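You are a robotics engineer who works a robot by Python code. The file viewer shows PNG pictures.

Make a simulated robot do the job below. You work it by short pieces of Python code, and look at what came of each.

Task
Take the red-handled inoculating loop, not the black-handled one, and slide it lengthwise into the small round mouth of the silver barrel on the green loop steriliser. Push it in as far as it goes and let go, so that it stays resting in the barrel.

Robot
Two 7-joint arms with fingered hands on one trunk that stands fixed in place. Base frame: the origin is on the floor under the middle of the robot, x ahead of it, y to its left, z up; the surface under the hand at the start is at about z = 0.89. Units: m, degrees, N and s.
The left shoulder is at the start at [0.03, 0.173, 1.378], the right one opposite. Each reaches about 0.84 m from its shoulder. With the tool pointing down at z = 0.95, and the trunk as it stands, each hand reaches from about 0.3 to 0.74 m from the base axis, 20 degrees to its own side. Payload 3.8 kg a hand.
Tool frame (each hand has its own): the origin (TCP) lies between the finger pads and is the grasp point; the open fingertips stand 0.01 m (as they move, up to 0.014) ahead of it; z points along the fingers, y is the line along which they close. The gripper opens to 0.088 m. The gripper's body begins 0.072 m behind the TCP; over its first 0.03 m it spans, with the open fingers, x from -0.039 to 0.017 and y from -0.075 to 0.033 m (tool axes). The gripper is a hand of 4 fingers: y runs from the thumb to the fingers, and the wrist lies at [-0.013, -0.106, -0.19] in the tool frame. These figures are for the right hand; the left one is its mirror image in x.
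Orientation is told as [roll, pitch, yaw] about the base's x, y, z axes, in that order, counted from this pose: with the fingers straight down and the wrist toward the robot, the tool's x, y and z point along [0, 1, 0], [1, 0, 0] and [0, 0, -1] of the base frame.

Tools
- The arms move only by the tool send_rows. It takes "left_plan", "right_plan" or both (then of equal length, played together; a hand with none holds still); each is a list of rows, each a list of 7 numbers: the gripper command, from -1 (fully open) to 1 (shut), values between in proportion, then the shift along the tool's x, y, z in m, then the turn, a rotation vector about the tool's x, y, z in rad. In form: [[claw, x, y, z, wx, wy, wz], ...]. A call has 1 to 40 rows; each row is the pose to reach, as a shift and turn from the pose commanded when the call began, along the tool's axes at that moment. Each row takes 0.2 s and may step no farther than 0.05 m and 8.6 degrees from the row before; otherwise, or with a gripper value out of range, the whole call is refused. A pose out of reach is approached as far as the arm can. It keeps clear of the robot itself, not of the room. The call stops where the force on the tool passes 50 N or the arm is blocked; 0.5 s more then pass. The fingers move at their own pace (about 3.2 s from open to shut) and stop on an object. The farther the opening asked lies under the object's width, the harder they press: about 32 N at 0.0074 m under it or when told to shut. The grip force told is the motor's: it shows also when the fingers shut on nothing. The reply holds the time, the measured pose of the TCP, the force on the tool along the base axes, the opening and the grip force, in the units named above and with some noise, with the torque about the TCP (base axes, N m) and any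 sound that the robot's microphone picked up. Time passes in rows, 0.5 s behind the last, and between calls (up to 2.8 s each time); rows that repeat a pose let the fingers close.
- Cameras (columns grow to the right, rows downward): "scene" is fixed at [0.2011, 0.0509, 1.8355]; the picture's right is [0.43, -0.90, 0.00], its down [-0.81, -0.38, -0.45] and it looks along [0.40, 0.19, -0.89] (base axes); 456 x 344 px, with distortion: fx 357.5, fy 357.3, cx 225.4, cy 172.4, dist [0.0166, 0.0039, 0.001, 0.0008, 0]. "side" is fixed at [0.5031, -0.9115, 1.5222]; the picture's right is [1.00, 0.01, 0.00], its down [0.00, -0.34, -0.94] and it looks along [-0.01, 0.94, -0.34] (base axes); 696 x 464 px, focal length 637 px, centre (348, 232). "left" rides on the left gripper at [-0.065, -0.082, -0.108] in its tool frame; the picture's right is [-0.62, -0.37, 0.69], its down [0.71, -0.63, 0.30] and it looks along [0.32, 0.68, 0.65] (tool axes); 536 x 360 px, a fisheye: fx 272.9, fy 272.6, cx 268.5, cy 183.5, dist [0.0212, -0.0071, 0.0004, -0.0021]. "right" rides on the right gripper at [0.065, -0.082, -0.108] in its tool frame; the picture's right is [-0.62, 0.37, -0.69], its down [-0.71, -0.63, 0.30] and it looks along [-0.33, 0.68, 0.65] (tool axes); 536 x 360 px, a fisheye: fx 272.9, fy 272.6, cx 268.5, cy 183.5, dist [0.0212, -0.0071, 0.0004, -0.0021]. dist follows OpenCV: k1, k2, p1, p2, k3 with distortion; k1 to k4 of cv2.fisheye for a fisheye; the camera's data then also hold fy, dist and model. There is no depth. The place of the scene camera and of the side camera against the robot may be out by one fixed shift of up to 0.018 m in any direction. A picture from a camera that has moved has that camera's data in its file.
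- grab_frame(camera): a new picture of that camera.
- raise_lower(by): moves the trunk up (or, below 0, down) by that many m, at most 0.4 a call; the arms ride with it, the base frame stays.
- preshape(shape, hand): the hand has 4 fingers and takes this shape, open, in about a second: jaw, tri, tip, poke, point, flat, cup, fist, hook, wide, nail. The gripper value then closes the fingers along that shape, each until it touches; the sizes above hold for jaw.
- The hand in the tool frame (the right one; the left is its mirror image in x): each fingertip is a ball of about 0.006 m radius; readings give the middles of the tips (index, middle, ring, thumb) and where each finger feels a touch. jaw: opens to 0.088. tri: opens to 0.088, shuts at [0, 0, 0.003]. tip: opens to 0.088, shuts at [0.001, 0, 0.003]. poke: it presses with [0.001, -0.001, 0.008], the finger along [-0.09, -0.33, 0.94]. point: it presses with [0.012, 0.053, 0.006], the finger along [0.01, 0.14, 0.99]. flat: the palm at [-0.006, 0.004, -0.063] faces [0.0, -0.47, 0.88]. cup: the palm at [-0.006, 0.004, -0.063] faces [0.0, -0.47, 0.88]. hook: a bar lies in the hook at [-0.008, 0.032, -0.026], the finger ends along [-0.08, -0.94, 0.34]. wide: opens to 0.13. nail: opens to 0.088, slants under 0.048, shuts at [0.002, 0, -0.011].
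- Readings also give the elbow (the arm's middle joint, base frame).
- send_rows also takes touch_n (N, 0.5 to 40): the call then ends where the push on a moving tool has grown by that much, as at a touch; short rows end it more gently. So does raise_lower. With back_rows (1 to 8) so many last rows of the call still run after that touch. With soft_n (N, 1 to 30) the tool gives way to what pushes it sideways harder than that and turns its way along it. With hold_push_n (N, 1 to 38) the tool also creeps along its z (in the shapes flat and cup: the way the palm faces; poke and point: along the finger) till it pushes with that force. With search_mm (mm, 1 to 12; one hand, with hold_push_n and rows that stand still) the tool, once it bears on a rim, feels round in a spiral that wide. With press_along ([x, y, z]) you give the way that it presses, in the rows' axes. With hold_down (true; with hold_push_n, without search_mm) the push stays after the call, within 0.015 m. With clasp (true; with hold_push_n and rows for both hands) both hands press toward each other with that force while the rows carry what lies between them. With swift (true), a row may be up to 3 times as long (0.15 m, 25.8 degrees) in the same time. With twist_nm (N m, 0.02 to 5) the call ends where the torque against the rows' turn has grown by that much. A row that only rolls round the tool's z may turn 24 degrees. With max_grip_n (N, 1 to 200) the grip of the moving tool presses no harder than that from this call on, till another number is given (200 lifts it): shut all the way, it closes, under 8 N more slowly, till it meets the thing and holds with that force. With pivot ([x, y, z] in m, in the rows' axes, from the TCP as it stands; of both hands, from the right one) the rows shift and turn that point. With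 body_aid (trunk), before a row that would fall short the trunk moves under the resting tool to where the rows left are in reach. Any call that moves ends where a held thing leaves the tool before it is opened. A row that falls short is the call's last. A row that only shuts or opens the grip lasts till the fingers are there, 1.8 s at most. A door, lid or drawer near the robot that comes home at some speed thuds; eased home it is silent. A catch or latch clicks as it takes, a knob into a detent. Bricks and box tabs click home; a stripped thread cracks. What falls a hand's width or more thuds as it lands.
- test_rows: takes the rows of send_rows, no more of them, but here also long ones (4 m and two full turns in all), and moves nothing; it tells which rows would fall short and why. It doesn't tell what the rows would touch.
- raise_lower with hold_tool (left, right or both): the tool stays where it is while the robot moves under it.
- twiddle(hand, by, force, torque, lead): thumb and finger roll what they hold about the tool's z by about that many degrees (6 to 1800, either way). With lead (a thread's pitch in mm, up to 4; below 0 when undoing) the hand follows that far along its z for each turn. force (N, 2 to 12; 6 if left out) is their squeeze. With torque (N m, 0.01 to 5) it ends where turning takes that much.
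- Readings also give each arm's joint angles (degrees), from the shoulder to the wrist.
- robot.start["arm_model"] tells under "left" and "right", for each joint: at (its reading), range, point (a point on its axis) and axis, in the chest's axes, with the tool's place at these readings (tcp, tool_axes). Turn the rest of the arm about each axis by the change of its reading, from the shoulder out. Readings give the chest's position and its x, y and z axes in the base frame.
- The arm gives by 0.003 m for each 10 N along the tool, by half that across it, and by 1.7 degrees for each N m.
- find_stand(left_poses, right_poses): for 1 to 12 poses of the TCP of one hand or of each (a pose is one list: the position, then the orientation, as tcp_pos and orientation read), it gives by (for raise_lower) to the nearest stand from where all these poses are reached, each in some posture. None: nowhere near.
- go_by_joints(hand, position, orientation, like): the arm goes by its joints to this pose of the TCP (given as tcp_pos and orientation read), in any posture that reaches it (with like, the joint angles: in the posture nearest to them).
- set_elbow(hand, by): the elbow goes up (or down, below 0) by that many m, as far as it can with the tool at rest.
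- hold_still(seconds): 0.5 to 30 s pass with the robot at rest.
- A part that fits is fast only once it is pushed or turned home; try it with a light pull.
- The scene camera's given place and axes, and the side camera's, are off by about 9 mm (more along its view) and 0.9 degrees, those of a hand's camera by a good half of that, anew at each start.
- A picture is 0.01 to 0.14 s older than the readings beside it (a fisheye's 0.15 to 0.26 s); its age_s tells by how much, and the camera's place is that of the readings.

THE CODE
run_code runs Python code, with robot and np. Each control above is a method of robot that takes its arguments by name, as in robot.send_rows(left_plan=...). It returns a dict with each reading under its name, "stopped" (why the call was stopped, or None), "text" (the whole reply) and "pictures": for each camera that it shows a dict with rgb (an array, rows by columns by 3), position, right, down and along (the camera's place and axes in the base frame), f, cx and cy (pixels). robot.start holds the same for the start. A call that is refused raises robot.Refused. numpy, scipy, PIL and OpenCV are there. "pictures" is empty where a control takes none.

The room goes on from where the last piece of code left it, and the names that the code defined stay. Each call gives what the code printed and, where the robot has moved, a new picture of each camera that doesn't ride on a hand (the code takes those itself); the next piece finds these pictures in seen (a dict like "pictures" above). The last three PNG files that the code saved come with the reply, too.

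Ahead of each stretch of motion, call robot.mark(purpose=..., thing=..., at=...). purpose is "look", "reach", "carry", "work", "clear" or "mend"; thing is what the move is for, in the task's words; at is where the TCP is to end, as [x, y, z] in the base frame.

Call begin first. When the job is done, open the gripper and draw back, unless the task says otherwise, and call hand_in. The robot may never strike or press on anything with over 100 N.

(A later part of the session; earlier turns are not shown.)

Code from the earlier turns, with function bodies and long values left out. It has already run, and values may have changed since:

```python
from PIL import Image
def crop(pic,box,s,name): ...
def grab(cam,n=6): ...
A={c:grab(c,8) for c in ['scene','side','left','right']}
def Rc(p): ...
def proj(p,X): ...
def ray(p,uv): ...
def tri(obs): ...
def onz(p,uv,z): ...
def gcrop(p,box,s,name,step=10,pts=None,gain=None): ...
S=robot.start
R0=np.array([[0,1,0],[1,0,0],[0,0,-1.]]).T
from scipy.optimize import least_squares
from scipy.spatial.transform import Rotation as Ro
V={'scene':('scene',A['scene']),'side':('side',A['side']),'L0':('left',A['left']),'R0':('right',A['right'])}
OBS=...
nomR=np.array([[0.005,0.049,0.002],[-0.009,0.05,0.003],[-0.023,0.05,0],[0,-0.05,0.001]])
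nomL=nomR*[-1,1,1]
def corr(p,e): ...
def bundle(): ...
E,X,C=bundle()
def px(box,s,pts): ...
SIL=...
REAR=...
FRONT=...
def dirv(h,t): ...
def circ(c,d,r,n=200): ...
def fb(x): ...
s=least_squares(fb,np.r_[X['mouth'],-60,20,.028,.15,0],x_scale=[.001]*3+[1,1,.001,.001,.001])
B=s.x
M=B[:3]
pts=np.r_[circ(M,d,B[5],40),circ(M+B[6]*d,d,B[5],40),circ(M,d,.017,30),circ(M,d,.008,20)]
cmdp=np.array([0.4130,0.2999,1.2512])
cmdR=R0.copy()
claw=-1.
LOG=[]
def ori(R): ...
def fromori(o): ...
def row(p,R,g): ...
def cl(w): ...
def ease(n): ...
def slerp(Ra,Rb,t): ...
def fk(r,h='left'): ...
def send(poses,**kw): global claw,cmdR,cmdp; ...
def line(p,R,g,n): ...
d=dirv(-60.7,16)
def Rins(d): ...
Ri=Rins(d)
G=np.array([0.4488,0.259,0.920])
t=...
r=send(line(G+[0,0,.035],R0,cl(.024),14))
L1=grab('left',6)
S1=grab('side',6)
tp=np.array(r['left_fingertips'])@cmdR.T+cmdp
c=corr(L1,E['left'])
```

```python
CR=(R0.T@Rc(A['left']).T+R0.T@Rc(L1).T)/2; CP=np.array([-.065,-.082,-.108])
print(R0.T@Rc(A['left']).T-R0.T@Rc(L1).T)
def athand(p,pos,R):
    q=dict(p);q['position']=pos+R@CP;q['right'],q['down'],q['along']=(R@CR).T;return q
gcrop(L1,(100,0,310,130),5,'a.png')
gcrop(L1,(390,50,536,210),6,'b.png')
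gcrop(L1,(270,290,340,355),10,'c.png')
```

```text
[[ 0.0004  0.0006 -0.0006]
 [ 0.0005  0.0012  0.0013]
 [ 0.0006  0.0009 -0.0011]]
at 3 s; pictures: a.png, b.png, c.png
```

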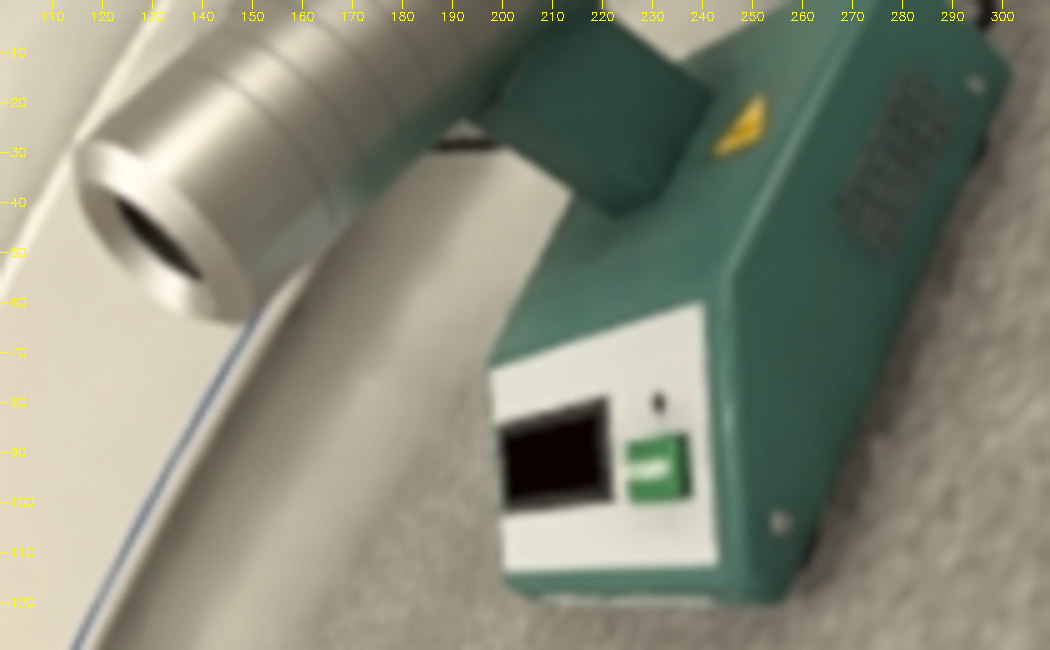

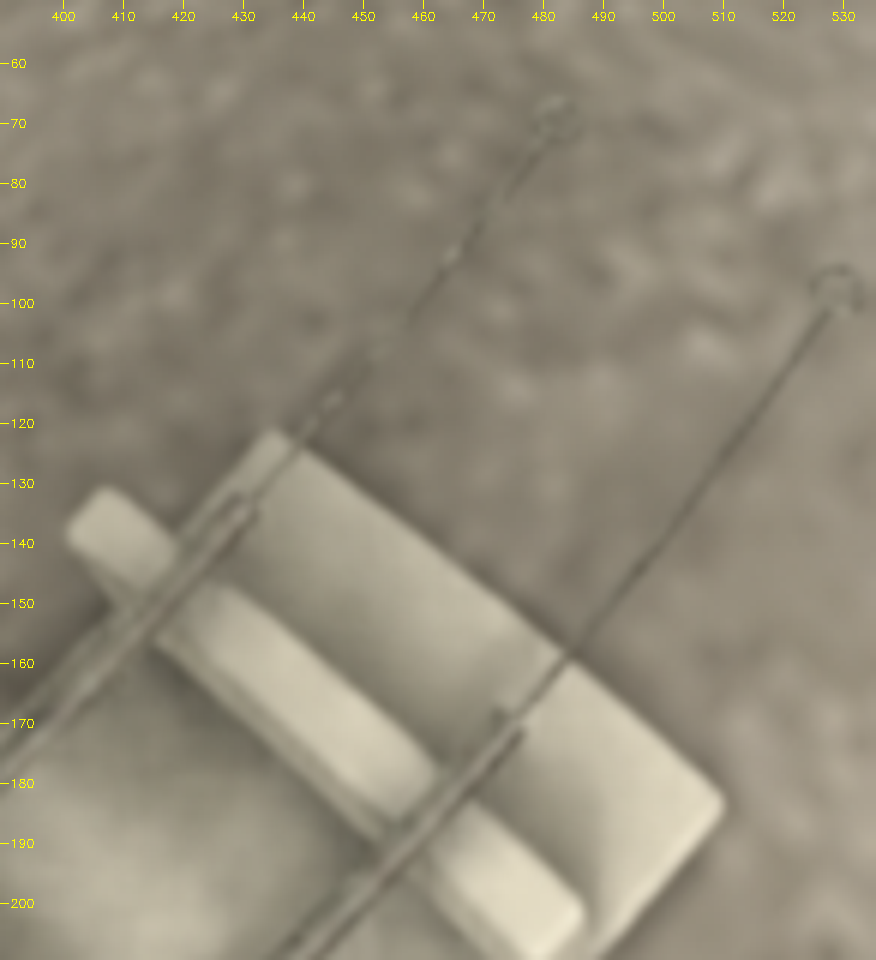

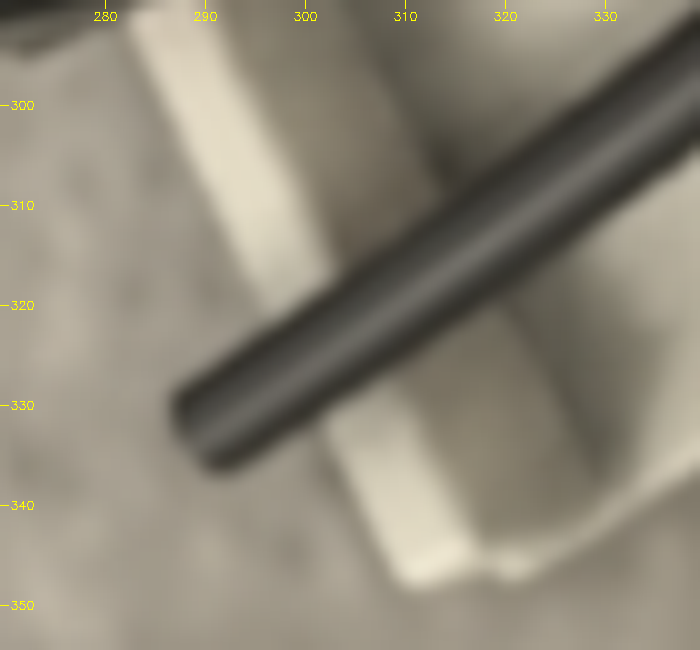

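```python
p0=np.array([0.4130,0.2999,1.2512]);p1=cmdp.copy()
V['L0']=('left',athand(A['left'],p0,R0));V['L1']=('left',athand(L1,p1,R0))
q=dict(A['right']);pr=np.array([0.5918,-0.0474,1.2598]);q['position']=pr+R0@(CP*[-1,1,1]);V['R0']=('right',q)
o={}
o.update(zip(['tri','led','pfr','ptr','pfl','sf','sb'],px((100,0),5,[(746,131),(658,402),(718,565),(702,302),(504,571),(782,522),(976,84)])))
o.update(zip(['k1','k2'],px((390,50),6,[(272,425),(728,801)])))
o['bb']=px((270,290),10,[(197,437)])[0]
o['rf'],o['bf']=px((230,130),5,[(709,341),(886,555)])
OBS['L1']=o
tl=(np.array(S['left_fingertips'])+nomL)/2@R0.T+p0;tr=(np.array(S['right_fingertips'])+nomR)/2@R0.T+pr
FIX=[('scene',tr[3],(355.8,173.9),1.2),('scene',tl[0],(165.7,141),.8),('side',tr[3],(380.7,182.5),1.2),('side',tr[2],(453.1,185.9),1.2),('side',tl[0],(332.7,137.1),1),('side',tl[3],(280.3,137.5),1.5),
('L0',tl[0],(257.1,180.5),1.5),('L0',tl[1],(245.5,195.5),1.5),('L0',tl[2],(230.1,206.7),1.5),('R0',tr[0],(278.1,173.9),2),('R0',tr[1],(290.7,190.5),2),('R0',tr[2],(307.1,203.3),2)]
for t_,uv in zip(tp,px((230,130),5,[(229,418),(158,490),(75,552),(335,677)])):FIX.append(('L1',t_,uv,1.5))
for t_,uv in zip(tp[[0,3]],px((270,220),8,[(522,529),(378,519)])):FIX.append(('side',t_,uv,.6))
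E,X,C=bundle()
z=X['rf'][2]
for n,uv in zip(['ring','ringtip','shaft','bring','bringL','bringR','bshaft'],px((390,50),6,[(555,119),(568,98),(247,503),(838,290),(814,278),(862,303),(512,720)])):print(n,onz(C['L1'],uv,z))
a,b=px((230,130),5,[(520,480),(552,518)]);print('dia',np.linalg.norm(ray(C['L1'],a)-ray(C['L1'],b))*np.linalg.norm(onz(C['L1'],a,z)-C['L1']['position']))
SIL['L1']=px((100,0),5,[(120,106),(200,42),(245,5),(300,268),(380,192),(420,156)])
FRONT['L1']=px((100,0),5,[(74,175),(95,230),(140,282),(190,315),(230,324)])
s=least_squares(fb,B,x_scale=[.001]*3+[1,1,.001,.001,.001]);B=s.x;print(B,s.cost);print(np.round(s.fun,1))
```

```text
cost 28.504595188387285 128
scene [-0.0001  0.0102  0.001  -0.011   0.0069  0.0085]
side [-0.0049  0.0109 -0.0136 -0.0111  0.0056  0.0034]
left [-0.0012 -0.004  -0.0043 -0.0001 -0.0028 -0.0008]
right [ 0.0009 -0.0007  0.0109 -0.0013  0.0111 -0.0104]
bb [0.4123 0.31   0.9164] [0.0008 0.001  0.0013] {'scene': [0.0, -0.3], 'side': [0.1, -0.2], 'L0': [0.0, 0.1], 'L1': [0.1, 0.0]}
bf [0.4122 0.2102 0.9164] [0.0007 0.0007 0.0014] {'scene': [-0.0, 0.0], 'side': [0.0, 0.1], 'L0': [0.3, -0.5], 'L1': [-0.1, 0.2]}
bt [ 0.5497 -0.0004  1.029 ] [0.0009 0.0007 0.0012] {'scene': [-0.2, 0.3], 'side': [-0.1, 0.1], 'L0': [-0.1, -0.2], 'R0': [0.0, -0.1]}
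hb [ 0.6115 -0.0011  0.9207] [0.0011 0.0008 0.0014] {'scene': [-0.2, -0.4], 'side': [0.1, -0.0], 'L0': [0.2, 0.1], 'R0': [0.0, 0.2]}
ht [ 0.7906 -0.1206  0.935 ] [0.0015 0.0013 0.0015] {'scene': [0.0, 0.2], 'side': [0.2, -0.3], 'L0': [0.5, 0.5], 'R0': [0.2, -0.1]}
k1 [0.4646 0.1403 0.893 ] [0.0008 0.0007 0.0012] {'scene': [0.3, -0.3], 'side': [-0.0, -0.1], 'L0': [-0.4, 0.1], 'L1': [0.2, 0.0]}
k2 [0.3956 0.1408 0.8926] [0.0007 0.0008 0.0014] {'scene': [0.1, 0.6], 'side': [-0.2, -0.1], 'L0': [-0.4, -0.4], 'L1': [-0.0, 0.1]}
led [0.6669 0.2296 0.9374] [0.0013 0.0008 0.0011] {'scene': [0.1, -0.2], 'L0': [0.1, 0.1], 'R0': [-0.0, -0.1], 'L1': [0.0, -0.1]}
mouth [0.6911 0.2588 1.0583] [0.0037 0.0012 0.0037] {'scene': [0.1, 0.1], 'L0': [-0.1, 0.0]}
pfl [0.7343 0.3056 0.9165] [0.0016 0.0011 0.0013] {'scene': [0.0, -0.2], 'L0': [0.0, 0.1], 'R0': [0.0, 0.3], 'L1': [-0.1, 0.0]}
pfr [0.6344 0.2489 0.9156] [0.0013 0.0008 0.0012] {'scene': [-0.1, 0.2], 'L0': [-0.4, 0.1], 'R0': [0.0, 0.1], 'L1': [0.0, -0.1]}
ptr [0.66   0.2041 0.9468] [0.0012 0.0008 0.0011] {'scene': [0.1, -0.1], 'L0': [-0.1, 0.1], 'R0': [-0.0, 0.1], 'L1': [-0.0, -0.0]}
rb [0.4479 0.31   0.9161] [0.001  0.001  0.0016] {'scene': [-0.0, -0.2], 'side': [-0.0, 0.0], 'L0': [0.1, 0.0]}
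rf [0.4479 0.2098 0.9166] [0.0008 0.0007 0.0013] {'scene': [-0.1, 0.2], 'side': [0.0, 0.1], 'L0': [0.2, -0.1], 'L1': [-0.1, 0.0]}
sb [0.7002 0.1162 0.91  ] [0.0012 0.0009 0.0011] {'scene': [-0.4, 0.2], 'side': [0.4, 0.1], 'L0': [0.2, 0.3], 'R0': [-0.0, 0.3], 'L1': [-0.3, -0.2]}
sf [0.6339 0.2329 0.9098] [0.0011 0.0008 0.001 ] {'scene': [0.2, 0.1], 'side': [-0.1, 0.4], 'L0': [0.4, 0.1], 'R0': [0.0, -0.3], 'L1': [-0.3, -0.0]}
spark [ 0.5076 -0.0003  0.9172] [0.001  0.0008 0.0014] {'scene': [0.0, 0.1], 'side': [-0.3, 0.1], 'L0': [-0.3, -0.1], 'R0': [0.0, -0.1]}
t1 [ 0.8301 -0.1149  0.9961] [0.0017 0.0014 0.0015] {'side': [0.3, -0.2], 'R0': [-0.3, 0.3]}
t2 [ 0.8294 -0.1747  0.9973] [0.0017 0.0016 0.0016] {'side': [-0.3, 0.2], 'R0': [0.3, -0.4]}
tri [0.7022 0.1641 0.949 ] [0.0011 0.0008 0.001 ] {'scene': [0.2, -0.2], 'side': [-0.1, 0.2], 'L0': [0.0, 0.1], 'R0': [-0.1, -0.2], 'L1': [0.0, -0.1]}
scene [ 0.1749 -0.7138]
scene [-0.2823  0.2668]
side [0.0506 0.1657]
side [-0.3756  0.7679]
side [-1.1482  0.6888]
side [ 0.4618 -0.7569]
L0 [ 0.0862 -0.4522]
L0 [ 0.3006 -2.0389]
L0 [ 1.3109 -0.1426]
R0 [0.9393 0.1465]
R0 [-0.5757 -0.6941]
R0 [-0.919   0.1176]
L1 [ 0.029  -1.5518]
L1 [1.0706 0.2275]
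L1 [0.5186 0.4236]
L1 [-1.4942  1.2883]
side [ 0.2157 -0.3788]
side [ 0.1669 -0.5376]
ring [0.4481 0.0988 0.9166]
ringtip [0.4483 0.0956 0.9166]
shaft [0.4479 0.1555 0.9166]
bring [0.4118 0.0988 0.9166]
bringL [0.4146 0.0992 0.9166]
bringR [0.4091 0.0985 0.9166]
bshaft [0.4121 0.1555 0.9166]
dia 0.0065512500595711195
[  0.6944   0.2606   1.054  -61.1941  15.971    0.0298   0.142    0.0014] 26.36008983428407
[-0.8 -0.3 -0.3 -0.   0.6 -1.9 -1.  -0.1  0.7  1.2  1.6  0.1  0.1  0.3  0.5  0.2 -0.6 -0.2  0.2  0.6  0.6  0.5  0.6  0.8  1.4  0.1 -0.6 -0.6 -0.7
  0.5  0.4  0.9  0.1  0.9  1.1  0.2 -1.  -1.2 -0.8 -0.4 -0.1  0.   0.8  0.9  0.5  0.6  1.1  0.3  0.8  1.2  0.8  0.   0.6  0.1  0.1  0.9  0.2  0.1
  1.   0.3  0.5  0.3  0.1  0.1  2.3  0.1  0.2  1.1  0.5  0.6  1.   1.2  0.1  0.8  1.2  1.2  1.8  0.6  1.7  0.9 -0.1  0.5  1.2]
at 3 s; pictures: none, as the robot has not moved
```

```python
G=np.array([0.4482,0.261,0.9190])
robot.mark(purpose='reach',thing='red-handled inoculating loop',at=G.tolist())
ps=line(G,R0,cl(.024),5)+[(G,R0,1.0)]*3
r=send(ps,max_grip_n=10)
L2=grab('left',6);S2=grab('side',6)
gcrop(L2,(0,0,536,360),2,'a.png',step=50)
gcrop(L2,(230,170,370,310),7,'b.png',gain=(0,1.4))
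gcrop(S2,(270,220,380,350),8,'c.png')
```

```text
clock: 6.4
left_tcp_pos: [0.4481, 0.261, 0.9199]
left_orientation: [0.0, 0.0, -0.1]
left_ft_force: [0.4, -1.0, -0.4]
left_mean force: [0.22, -0.02, 0.19]
left_torque: [0.03, 0.0, 0.0]
left_width: 0.0029
left_grip_force: 10.0
left_shape: jaw
left_fingertips: [[-0.0045, 0.0058, 0.0042], [0.0097, 0.0065, 0.0033], [0.0228, 0.003, 0.0], [-0.001, -0.01, 0.0021]]
left_touch: [[-0.004, 0.0028, 0.0037], [0.0087, 0.001, 0.003], [0.0222, -0.0014, 0.002], [0.0, -0.0062, 0.003]]
left_joint angles: [29.4, 70.0, -1.6, 107.5, -7.6, -39.1, -28.5]
left_elbow: [0.3033, 0.3454, 1.3991]
left joints allow a turn about the tool's z of: [40.0, -350.0]
trunk travel left (down, up): [-0.385, 0.205]
chest position: [-0.0012, -0.0001, 1.3794]
chest axes: [[1.0, 0.0, -0.0003], [0.0, 1.0, -0.0001], [0.0003, 0.0001, 1.0]]
cmd [0.4482 0.261  0.919 ] [0. 0. 0.] fk [0.4466 0.2608 0.9205] [ 0.027  -0.0451 -0.0462]
at 6 s; pictures: scene, side, a.png, b.png, c.png
```

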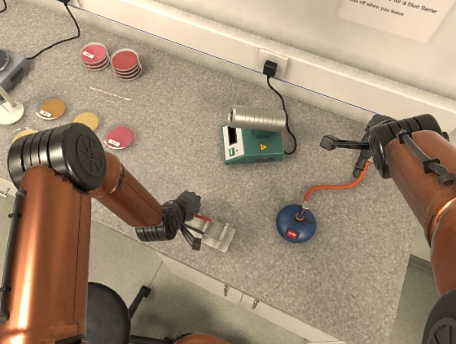

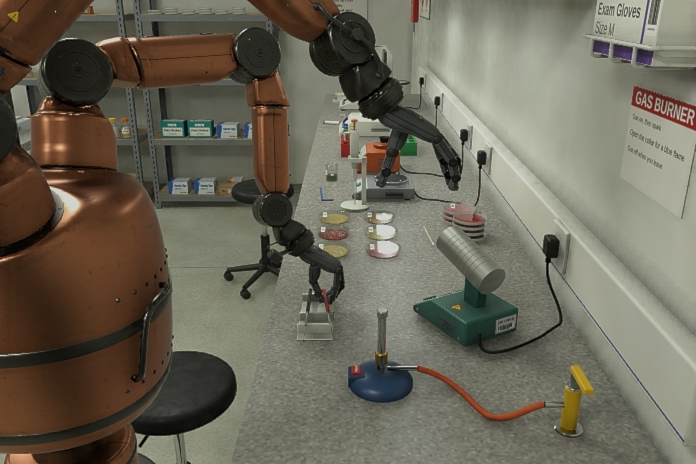

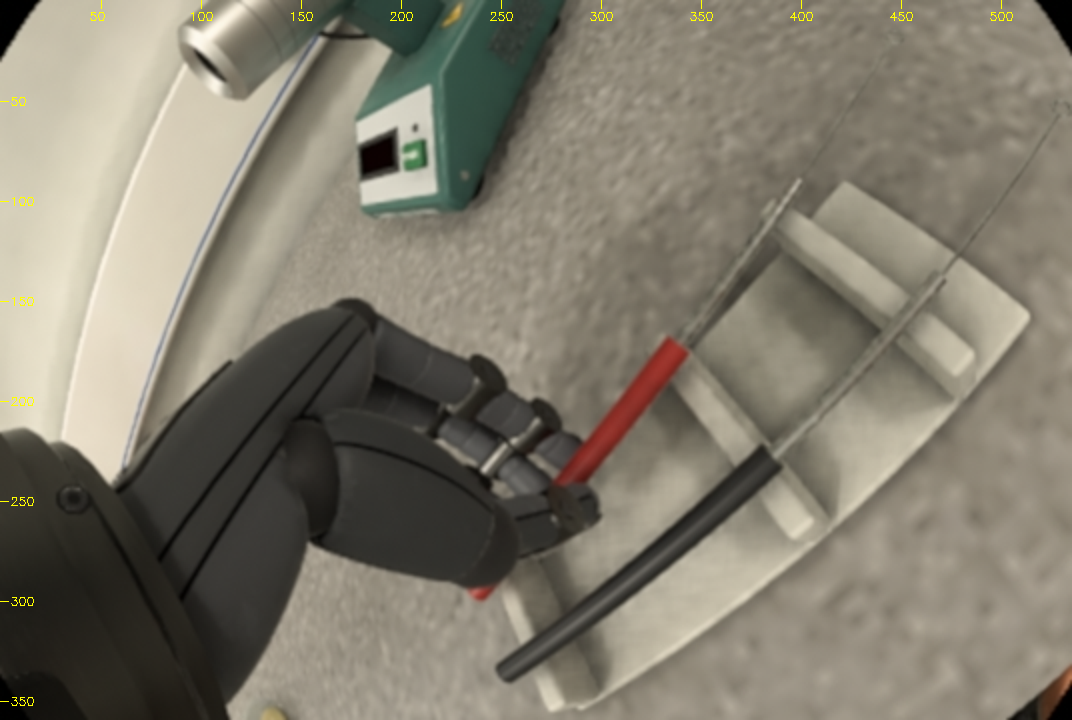

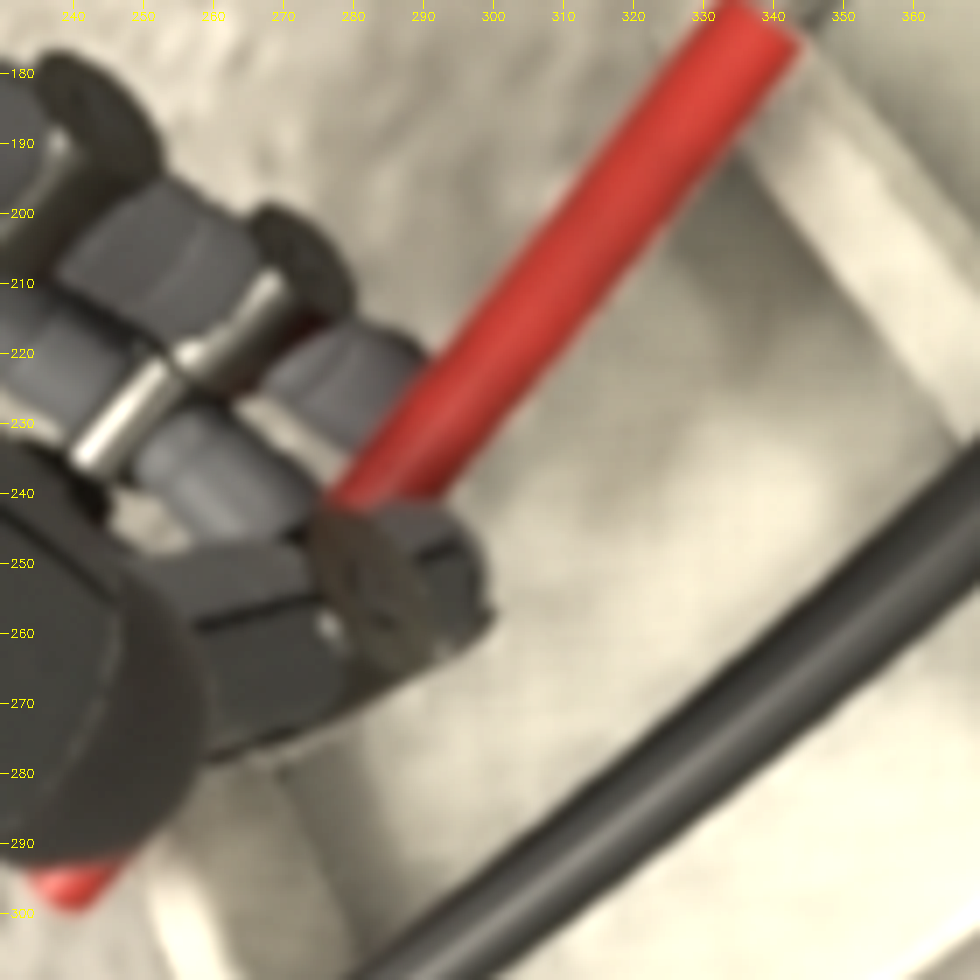

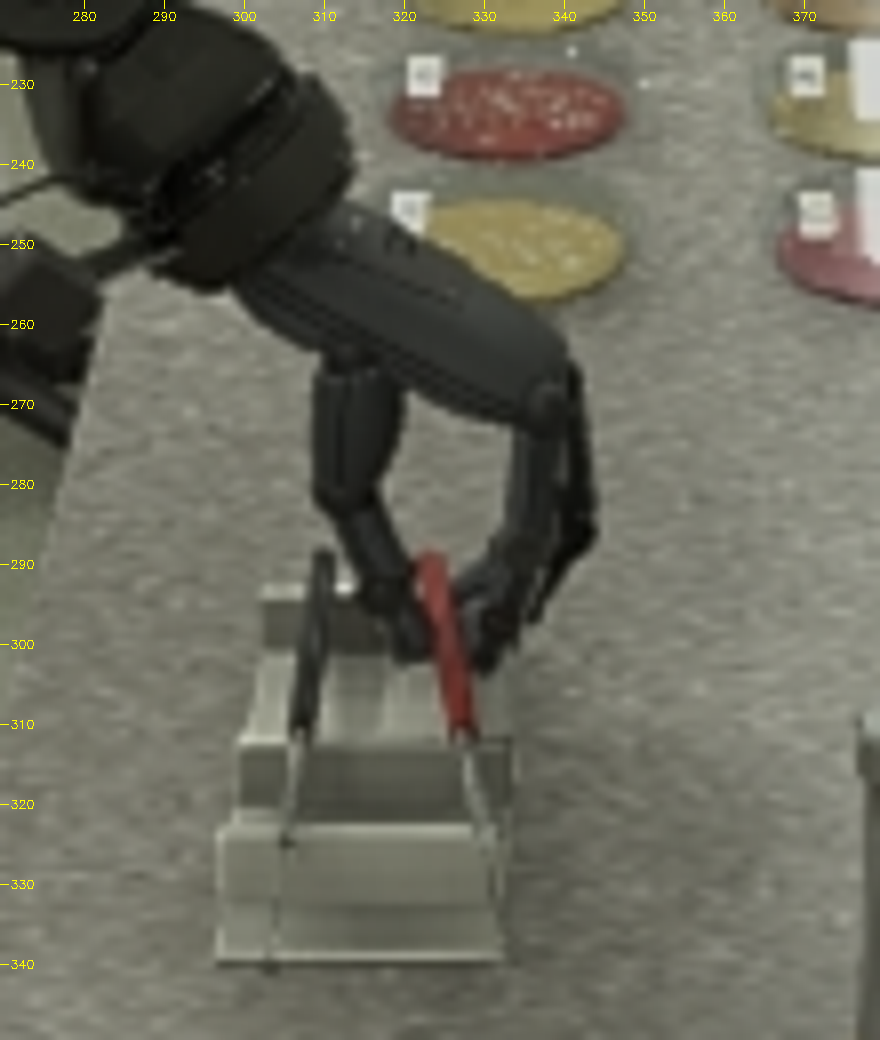

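```python
gcrop(L2,(370,5,480,115),9,'a.png',gain=(80,2.5))
gcrop(S2,(310,280,350,350),14,'b.png',gain=(40,1.6))
gcrop(L2,(315,150,365,200),16,'c.png')
```

```text
at 6 s; pictures: a.png, b.png, c.png
```

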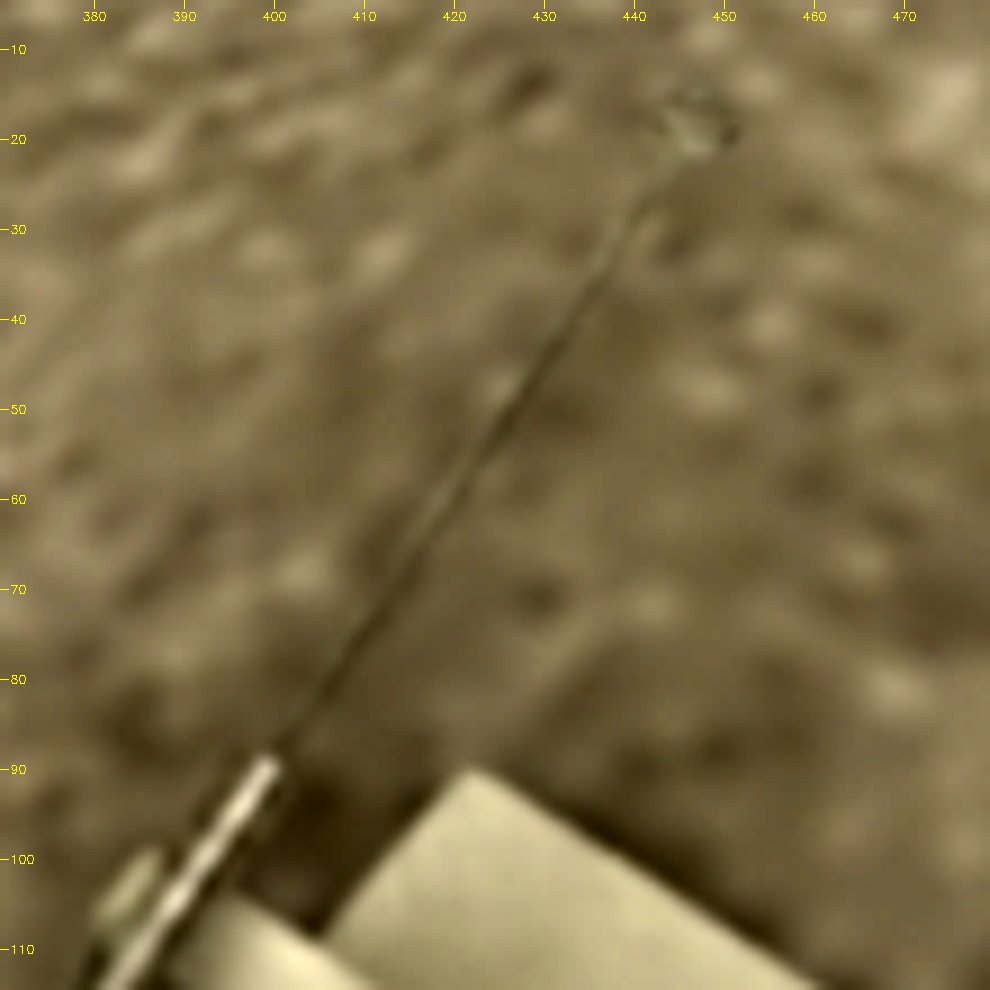

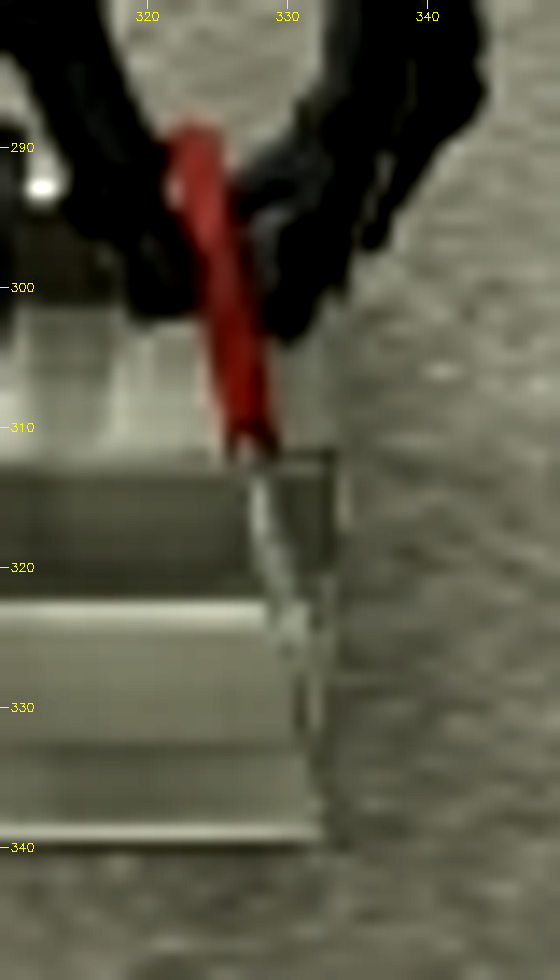

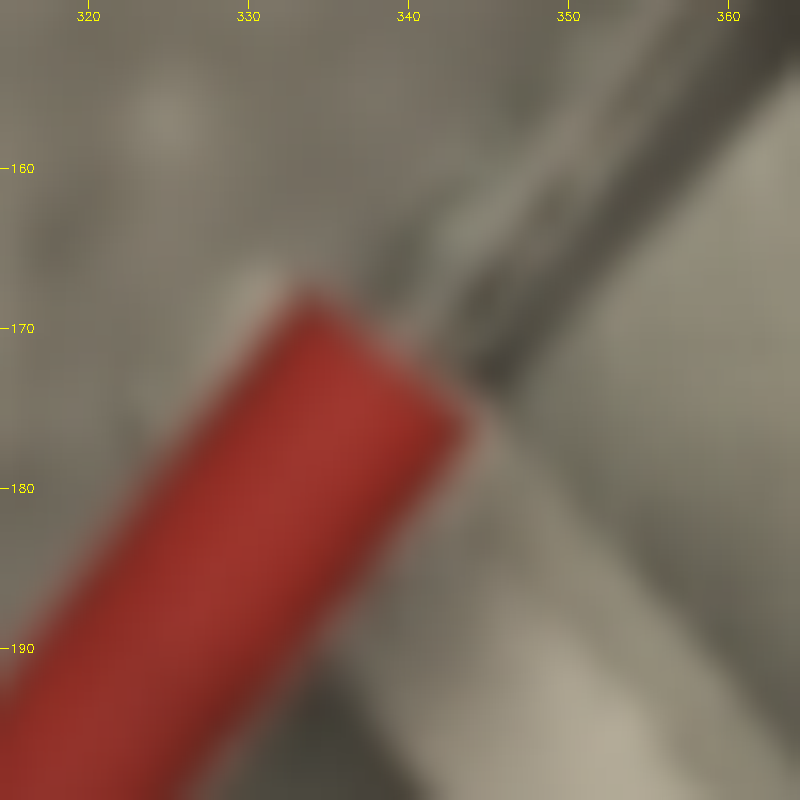

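```python
p2=cmdp.copy();c2=corr(athand(L2,p2,R0),E['left'])
uvs=dict(rb=(237.3,296.5),rf=px((315,150),16,[(393,345)])[0],sh=px((370,5),9,[(274,758)])[0],ring=px((370,5),9,[(697,123)])[0])
for n,uv in uvs.items():print(n,uv,R0.T@(onz(c2,uv,.9165)-p2))
sv=dict(rb=px((310,280),14,[(195,140)])[0],rf=px((310,280),14,[(252,440)])[0],sh=px((310,280),14,[(297,635)])[0])
SP=dict(rb=-.1,rf=0,sh=.0545,ring=.111)
def floop(x,obs):
    a=x[:3];u=np.array([-1,x[3],x[4]]);u/=np.linalg.norm(u);res=[]
    for cam,pos,R,o,s in obs:
        for n,uv in o.items(): res+=list((proj(cam,pos+R@(a+u*SP[n]))[0]-uv)/s)
    return np.array(res)
s=least_squares(floop,[-.051,.004,.003,.1,0],args=([(c2,p2,R0,uvs,.7),(C['side'],p2,R0,sv,.4)],));print(s.x,np.round(s.fun,1))
La=s.x[:3];Lu=np.array([-1,*s.x[3:]]);Lu/=np.linalg.norm(Lu);TIP=La+.1145*Lu;print(TIP,Lu)
M=B[:3];d=dirv(-60.8,16)
def frame(u,z): y=np.cross(z,-u);y/=np.linalg.norm(y);return np.c_[-u,y,np.cross(-u,y)]
def Rfor(Lu,d): return frame(d,[0,0,-1.])@frame(Lu,[0,0,1.]).T
Ri=Rfor(Lu,d);print(ori(Ri))
for back in (.02,.03):
  pp=M-back*d-Ri@TIP;c=corr(athand(L2,pp,Ri),E['left']);print(pp,proj(c,[M,pp+Ri@TIP]),proj(C['side'],[M,pp+Ri@TIP,pp]),proj(C['scene'],[M,pp+Ri@TIP,pp,c['position']]),proj(C['R0'],[M,pp+Ri@TIP]))
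```

```text
rb (237.3, 296.5) [ 0.0489 -0.0079  0.0025]
rf (339.0625, 171.0625) [-0.0505  0.0046  0.0025]
sh (399.94444444444446, 88.72222222222223) [-0.1054  0.0108  0.0025]
ring (446.94444444444446, 18.166666666666664) [-0.1608  0.0174  0.0025]
[-0.051   0.0046  0.0028  0.1247  0.005 ] [ 0.4 -0.9  1.3 -0.8 -0.9  0.8 -0.7  0.3 -0.4 -1.  -0.1  0.3 -1.7 -1.2]
[-0.1646  0.0187  0.0033] [-0.9923  0.1237  0.005 ]
[15.6007  1.9205 22.356 ]
[0.6092 0.4167 1.1075] [[460.9894  -5.04  ]
 [448.8069  14.6853]] [[448.2694 237.824 ]
 [442.5825 232.271 ]
 [400.651  189.3822]] [[231.1424 115.1897]
 [223.816  114.4159]
 [159.6498 106.4091]
 [192.9659 112.0147]] [[40.0312 34.1029]
 [29.9794 26.4177]]
[0.6046 0.4251 1.1103] [[466.3542 -13.9598]
 [448.8069  14.6853]] [[448.2694 237.824 ]
 [439.7844 229.5387]
 [398.2832 187.0797]] [[231.1424 115.1897]
 [220.1197 114.0252]
 [155.5412 105.9681]
 [188.3386 111.5274]] [[40.0312 34.1029]
 [25.0379 22.6219]]
at 6 s; pictures: none, as the robot has not moved
```

```python
Fd=frame(d,[0,0,-1.]);up=-Fd[:,2];lat=Fd[:,1]
Pe=M-.02*d+.010*up-Ri@TIP
Q=[cmdp.copy(),cmdp+[0,0,.17],Pe-.03*d-.05*lat+[0,0,.02],Pe]
ps=[]
for t in ease(22):
    p=(1-t)**3*Q[0]+3*t*(1-t)**2*Q[1]+3*t*t*(1-t)*Q[2]+t**3*Q[3]
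    w=np.clip((t-.08)/.85,0,1);w=w*w*(3-2*w)
    ps.append((p,slerp(R0,Ri,w),1.0))
print(np.array([[(p+R@TIP-M)@a for a in (d,lat,up)]+[(p+R@TIP)[2]] for p,R,g in ps]))
print(robot.test_rows(left_plan=[row(*q) for q in ps])['text'])
robot.mark(purpose='carry',thing='red-handled inoculating loop',at=Pe.tolist())
r=send(ps)
L3=grab('left',8);S3=grab('side',8);T3=grab('scene',8);R3=grab('right',8);p3=cmdp.copy();Rr3=cmdR.copy()
gcrop(L3,(0,0,536,360),2,'a.png',step=50,pts=list(uvs.values()))
gcrop(L3,(385,0,515,105),8,'b.png')
gcrop(R3,(0,0,170,165),6,'c.png')
```

```text
[[ 0.0684 -0.2787 -0.1211  0.9187]
 [ 0.0659 -0.2784 -0.1128  0.9274]
 [ 0.0618 -0.2775 -0.1002  0.9407]
 [ 0.056  -0.2751 -0.0843  0.9575]
 [ 0.049  -0.2701 -0.0666  0.9764]
 [ 0.0412 -0.2614 -0.0487  0.9958]
 [ 0.0328 -0.2485 -0.0317  1.0145]
 [ 0.024  -0.2313 -0.0165  1.0314]
 [ 0.0152 -0.2101 -0.0039  1.0461]
 [ 0.0064 -0.1857  0.0059  1.0579]
 [-0.002  -0.1592  0.0129  1.0669]
 [-0.0098 -0.1319  0.0172  1.0732]
 [-0.0166 -0.1052  0.0192  1.077 ]
 [-0.0219 -0.0804  0.0195  1.0787]
 [-0.0256 -0.0586  0.0186  1.0789]
 [-0.0275 -0.0404  0.0171  1.078 ]
 [-0.0276 -0.0261  0.0154  1.0764]
 [-0.0264 -0.0156  0.0139  1.0746]
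 [-0.0244 -0.0085  0.0125  1.0727]
 [-0.0223 -0.0037  0.0113  1.0709]
 [-0.0206 -0.0009  0.0103  1.0696]
 [-0.02    0.      0.01    1.0691]]
every row is in reach
left fingertips at the last pose, as now bent (base frame): [[0.618, 0.413, 1.112], [0.612, 0.426, 1.117], [0.605, 0.436, 1.123], [0.602, 0.41, 1.116]]
clock: 11.1
left_tcp_pos: [0.6117, 0.4144, 1.1177]
left_orientation: [15.4, 2.0, 22.1]
left_ft_force: [-0.3, 0.5, 0.3]
left_torque: [0.01, 0.01, 0.03]
left_width: 0.0021
left_grip_force: 10.0
left_shape: jaw
left_fingertips: [[-0.0037, 0.006, 0.0039], [0.0094, 0.0062, 0.0039], [0.0228, 0.003, 0.0], [0.0007, -0.0095, 0.0019]]
left_touch: [[-0.0041, 0.004, 0.0043], [0.009, 0.0021, 0.0037], [0.0232, 0.0, 0.0029], [0.0007, -0.0058, 0.0027]]
left_joint angles: [-8.1, 67.7, -53.1, 75.1, 37.8, 11.4, -24.3]
left_elbow: [0.336, 0.1983, 1.4818]
left joints allow a turn about the tool's z of: [70.0, -70.0]
trunk travel left (down, up): [-0.385, 0.205]
chest position: [-0.0011, -0.0001, 1.3794]
chest axes: [[1.0, 0.0, -0.0004], [0.0, 1.0, -0.0001], [0.0004, 0.0001, 1.0]]
cmd [0.6106 0.4143 1.1172] [15.6007  1.9205 22.356 ] fk [0.6092 0.4138 1.1181] [15.4722  1.942  22.1168]
at 11 s; pictures: scene, side, a.png, b.png, c.png
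```

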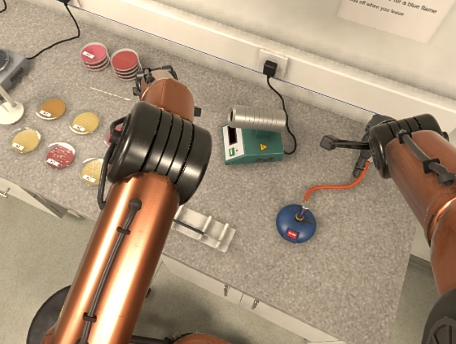

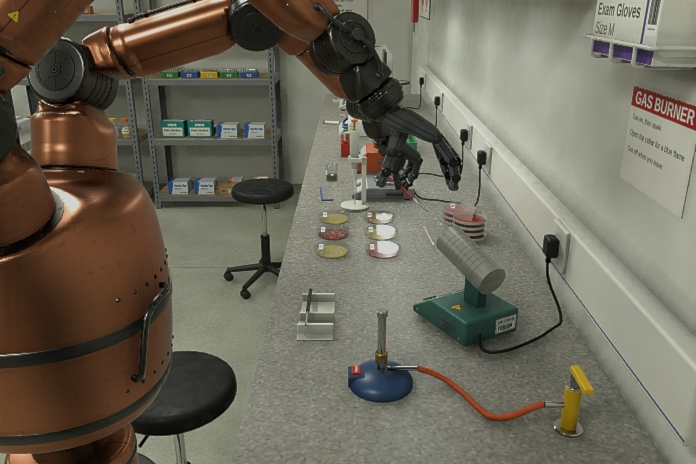

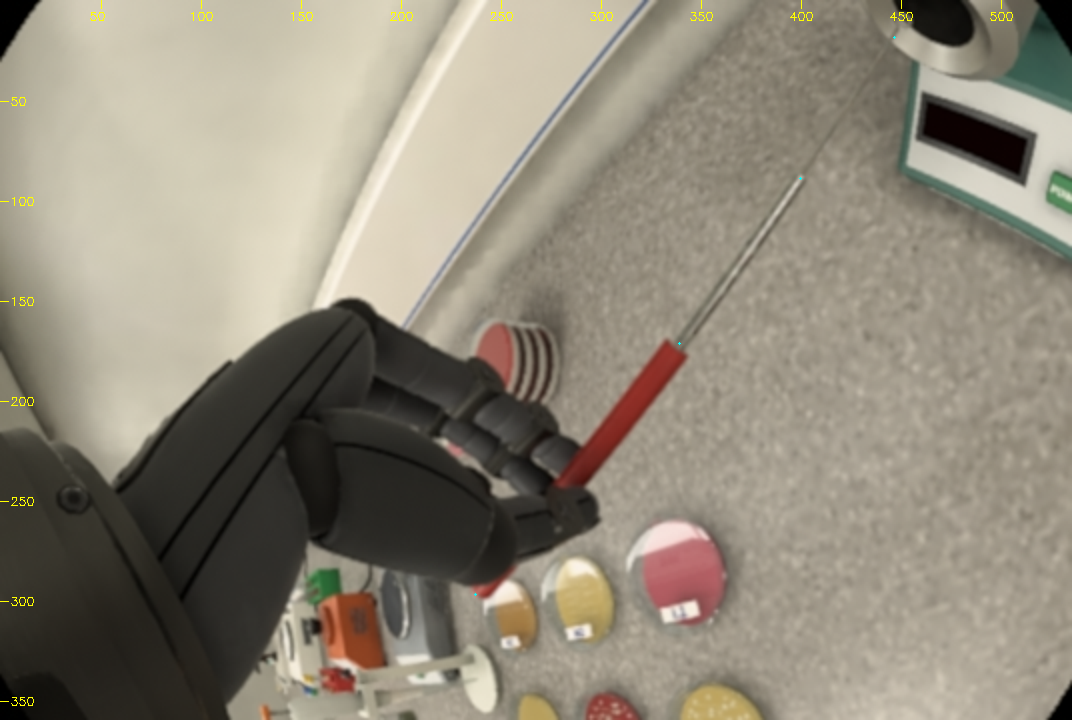

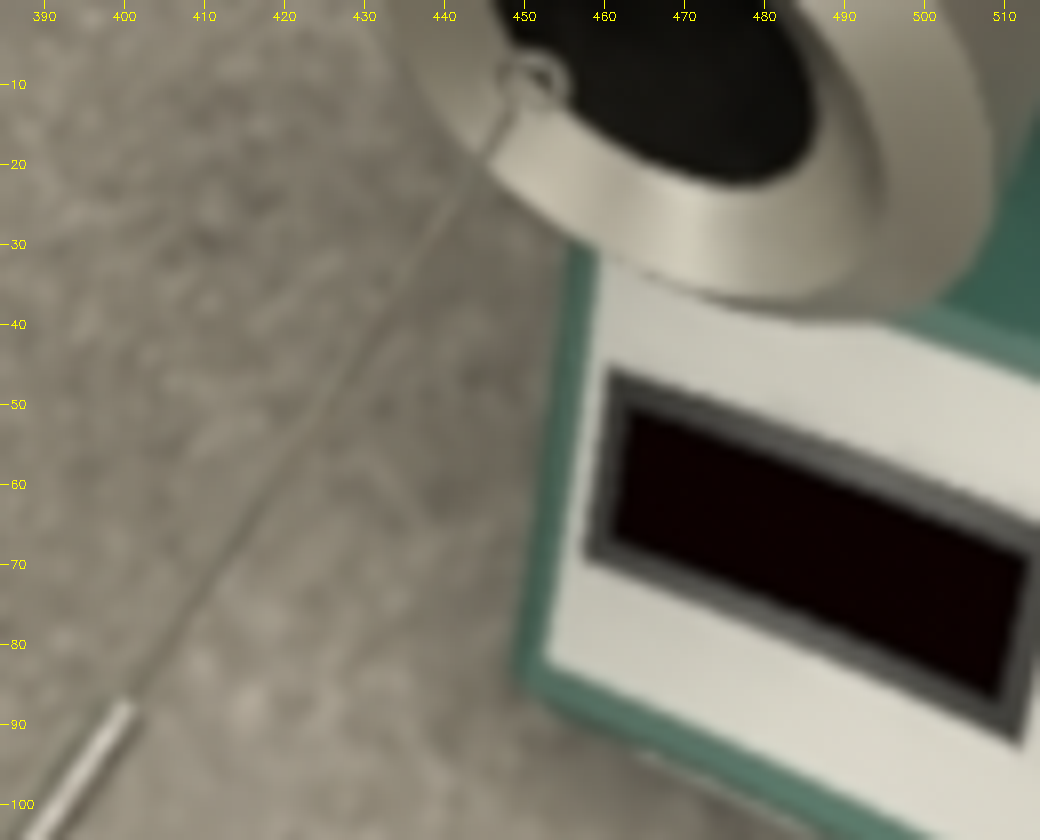

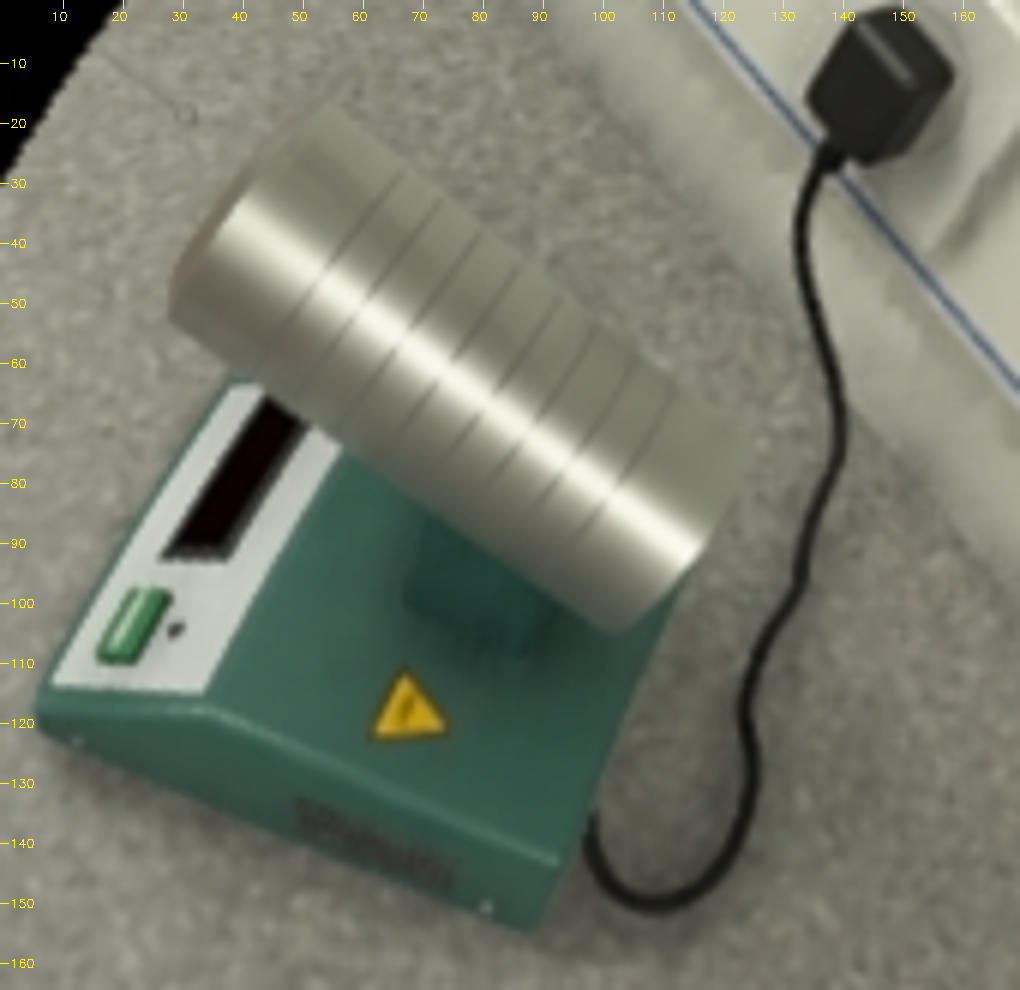

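```python
c3=corr(athand(L3,p3,Rr3),E['left'])
lp=np.array([p3+Rr3@(La+Lu*SP[n]) for n in SP])
S3=grab('side',20);T3=grab('scene',20);R3=grab('right',20)
gcrop(R3,(5,0,65,60),14,'a.png',pts=proj(C['R0'],lp),gain=(80,2.5))
gcrop(S3,(385,165,465,250),11,'b.png',pts=proj(C['side'],lp),gain=(20,1.5))
gcrop(T3,(185,95,245,135),16,'c.png',pts=proj(C['scene'],lp),gain=(80,2))
```

```text
at 11 s; pictures: a.png, b.png, c.png
```

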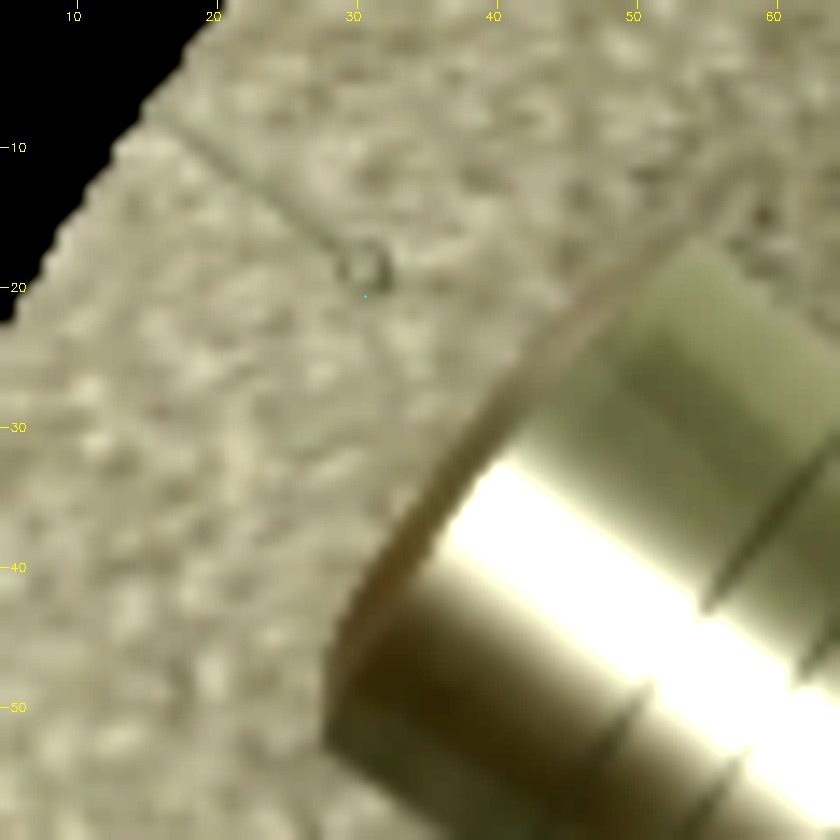

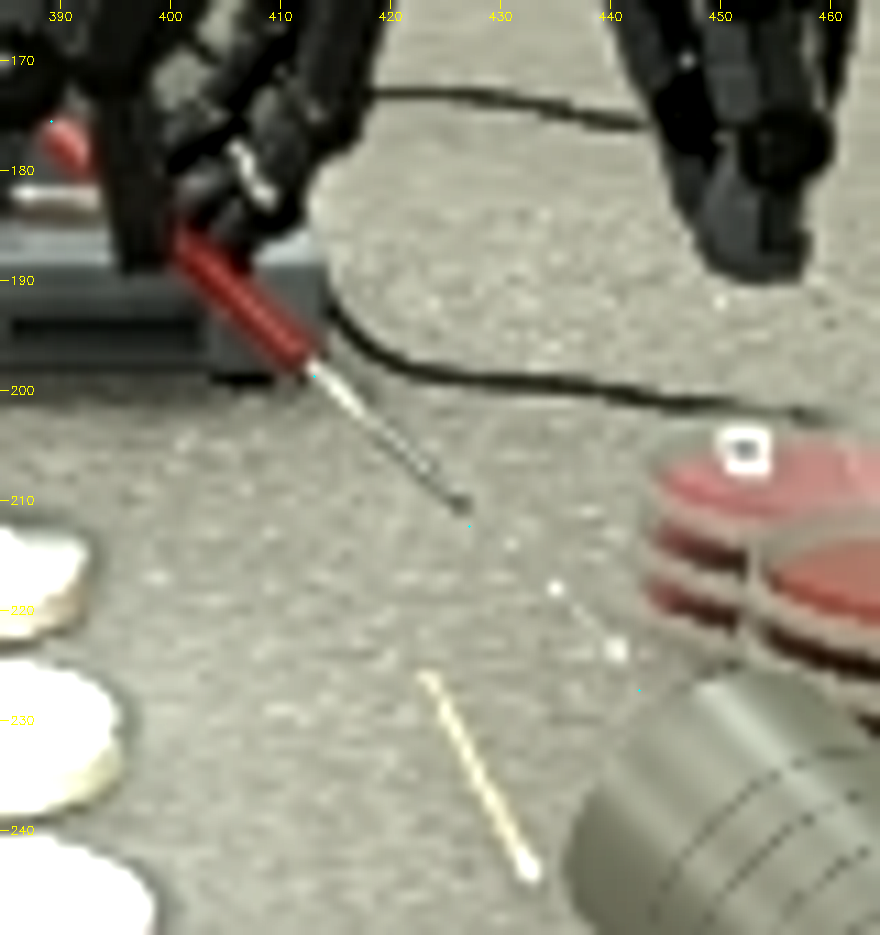

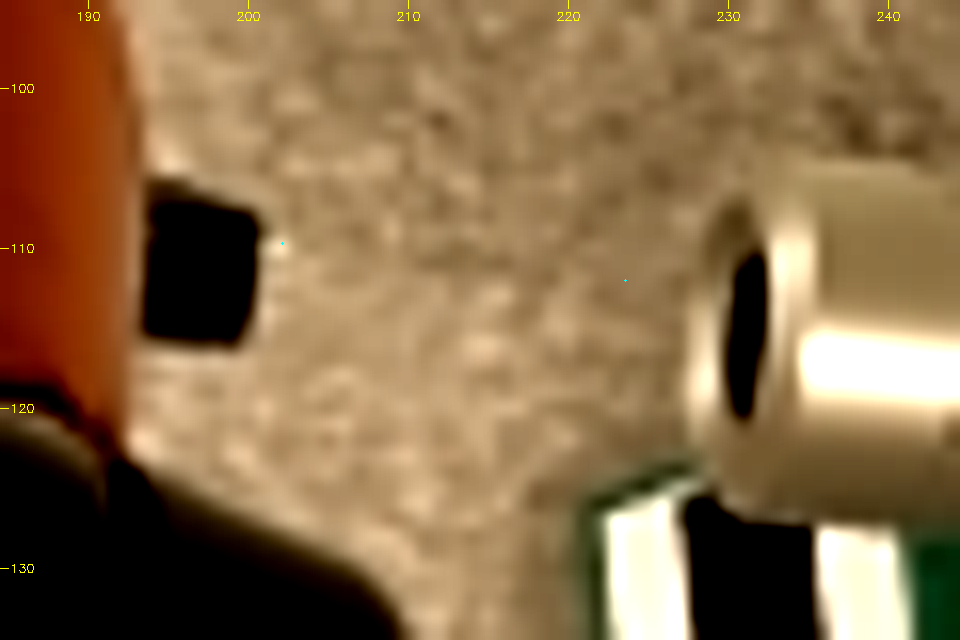

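```python
def pair(Ps,box,s,name,**k):
    ims=[]
    for p in Ps: gcrop(p,box,s,'/tmp/t.bmp',**k);ims.append(np.array(Image.open('/tmp/t.bmp')))
    Image.fromarray(np.hstack(ims)).save(name)
pair([L2,L3],(385,0,465,105),8,'a.png',gain=(70,2.2))
pair([L2,L3],(320,150,360,195),14,'b.png')
pair([L2,L3],(225,200,305,310),7,'c.png',gain=(0,1.6))
```

```text
at 11 s; pictures: a.png, b.png, c.png
```

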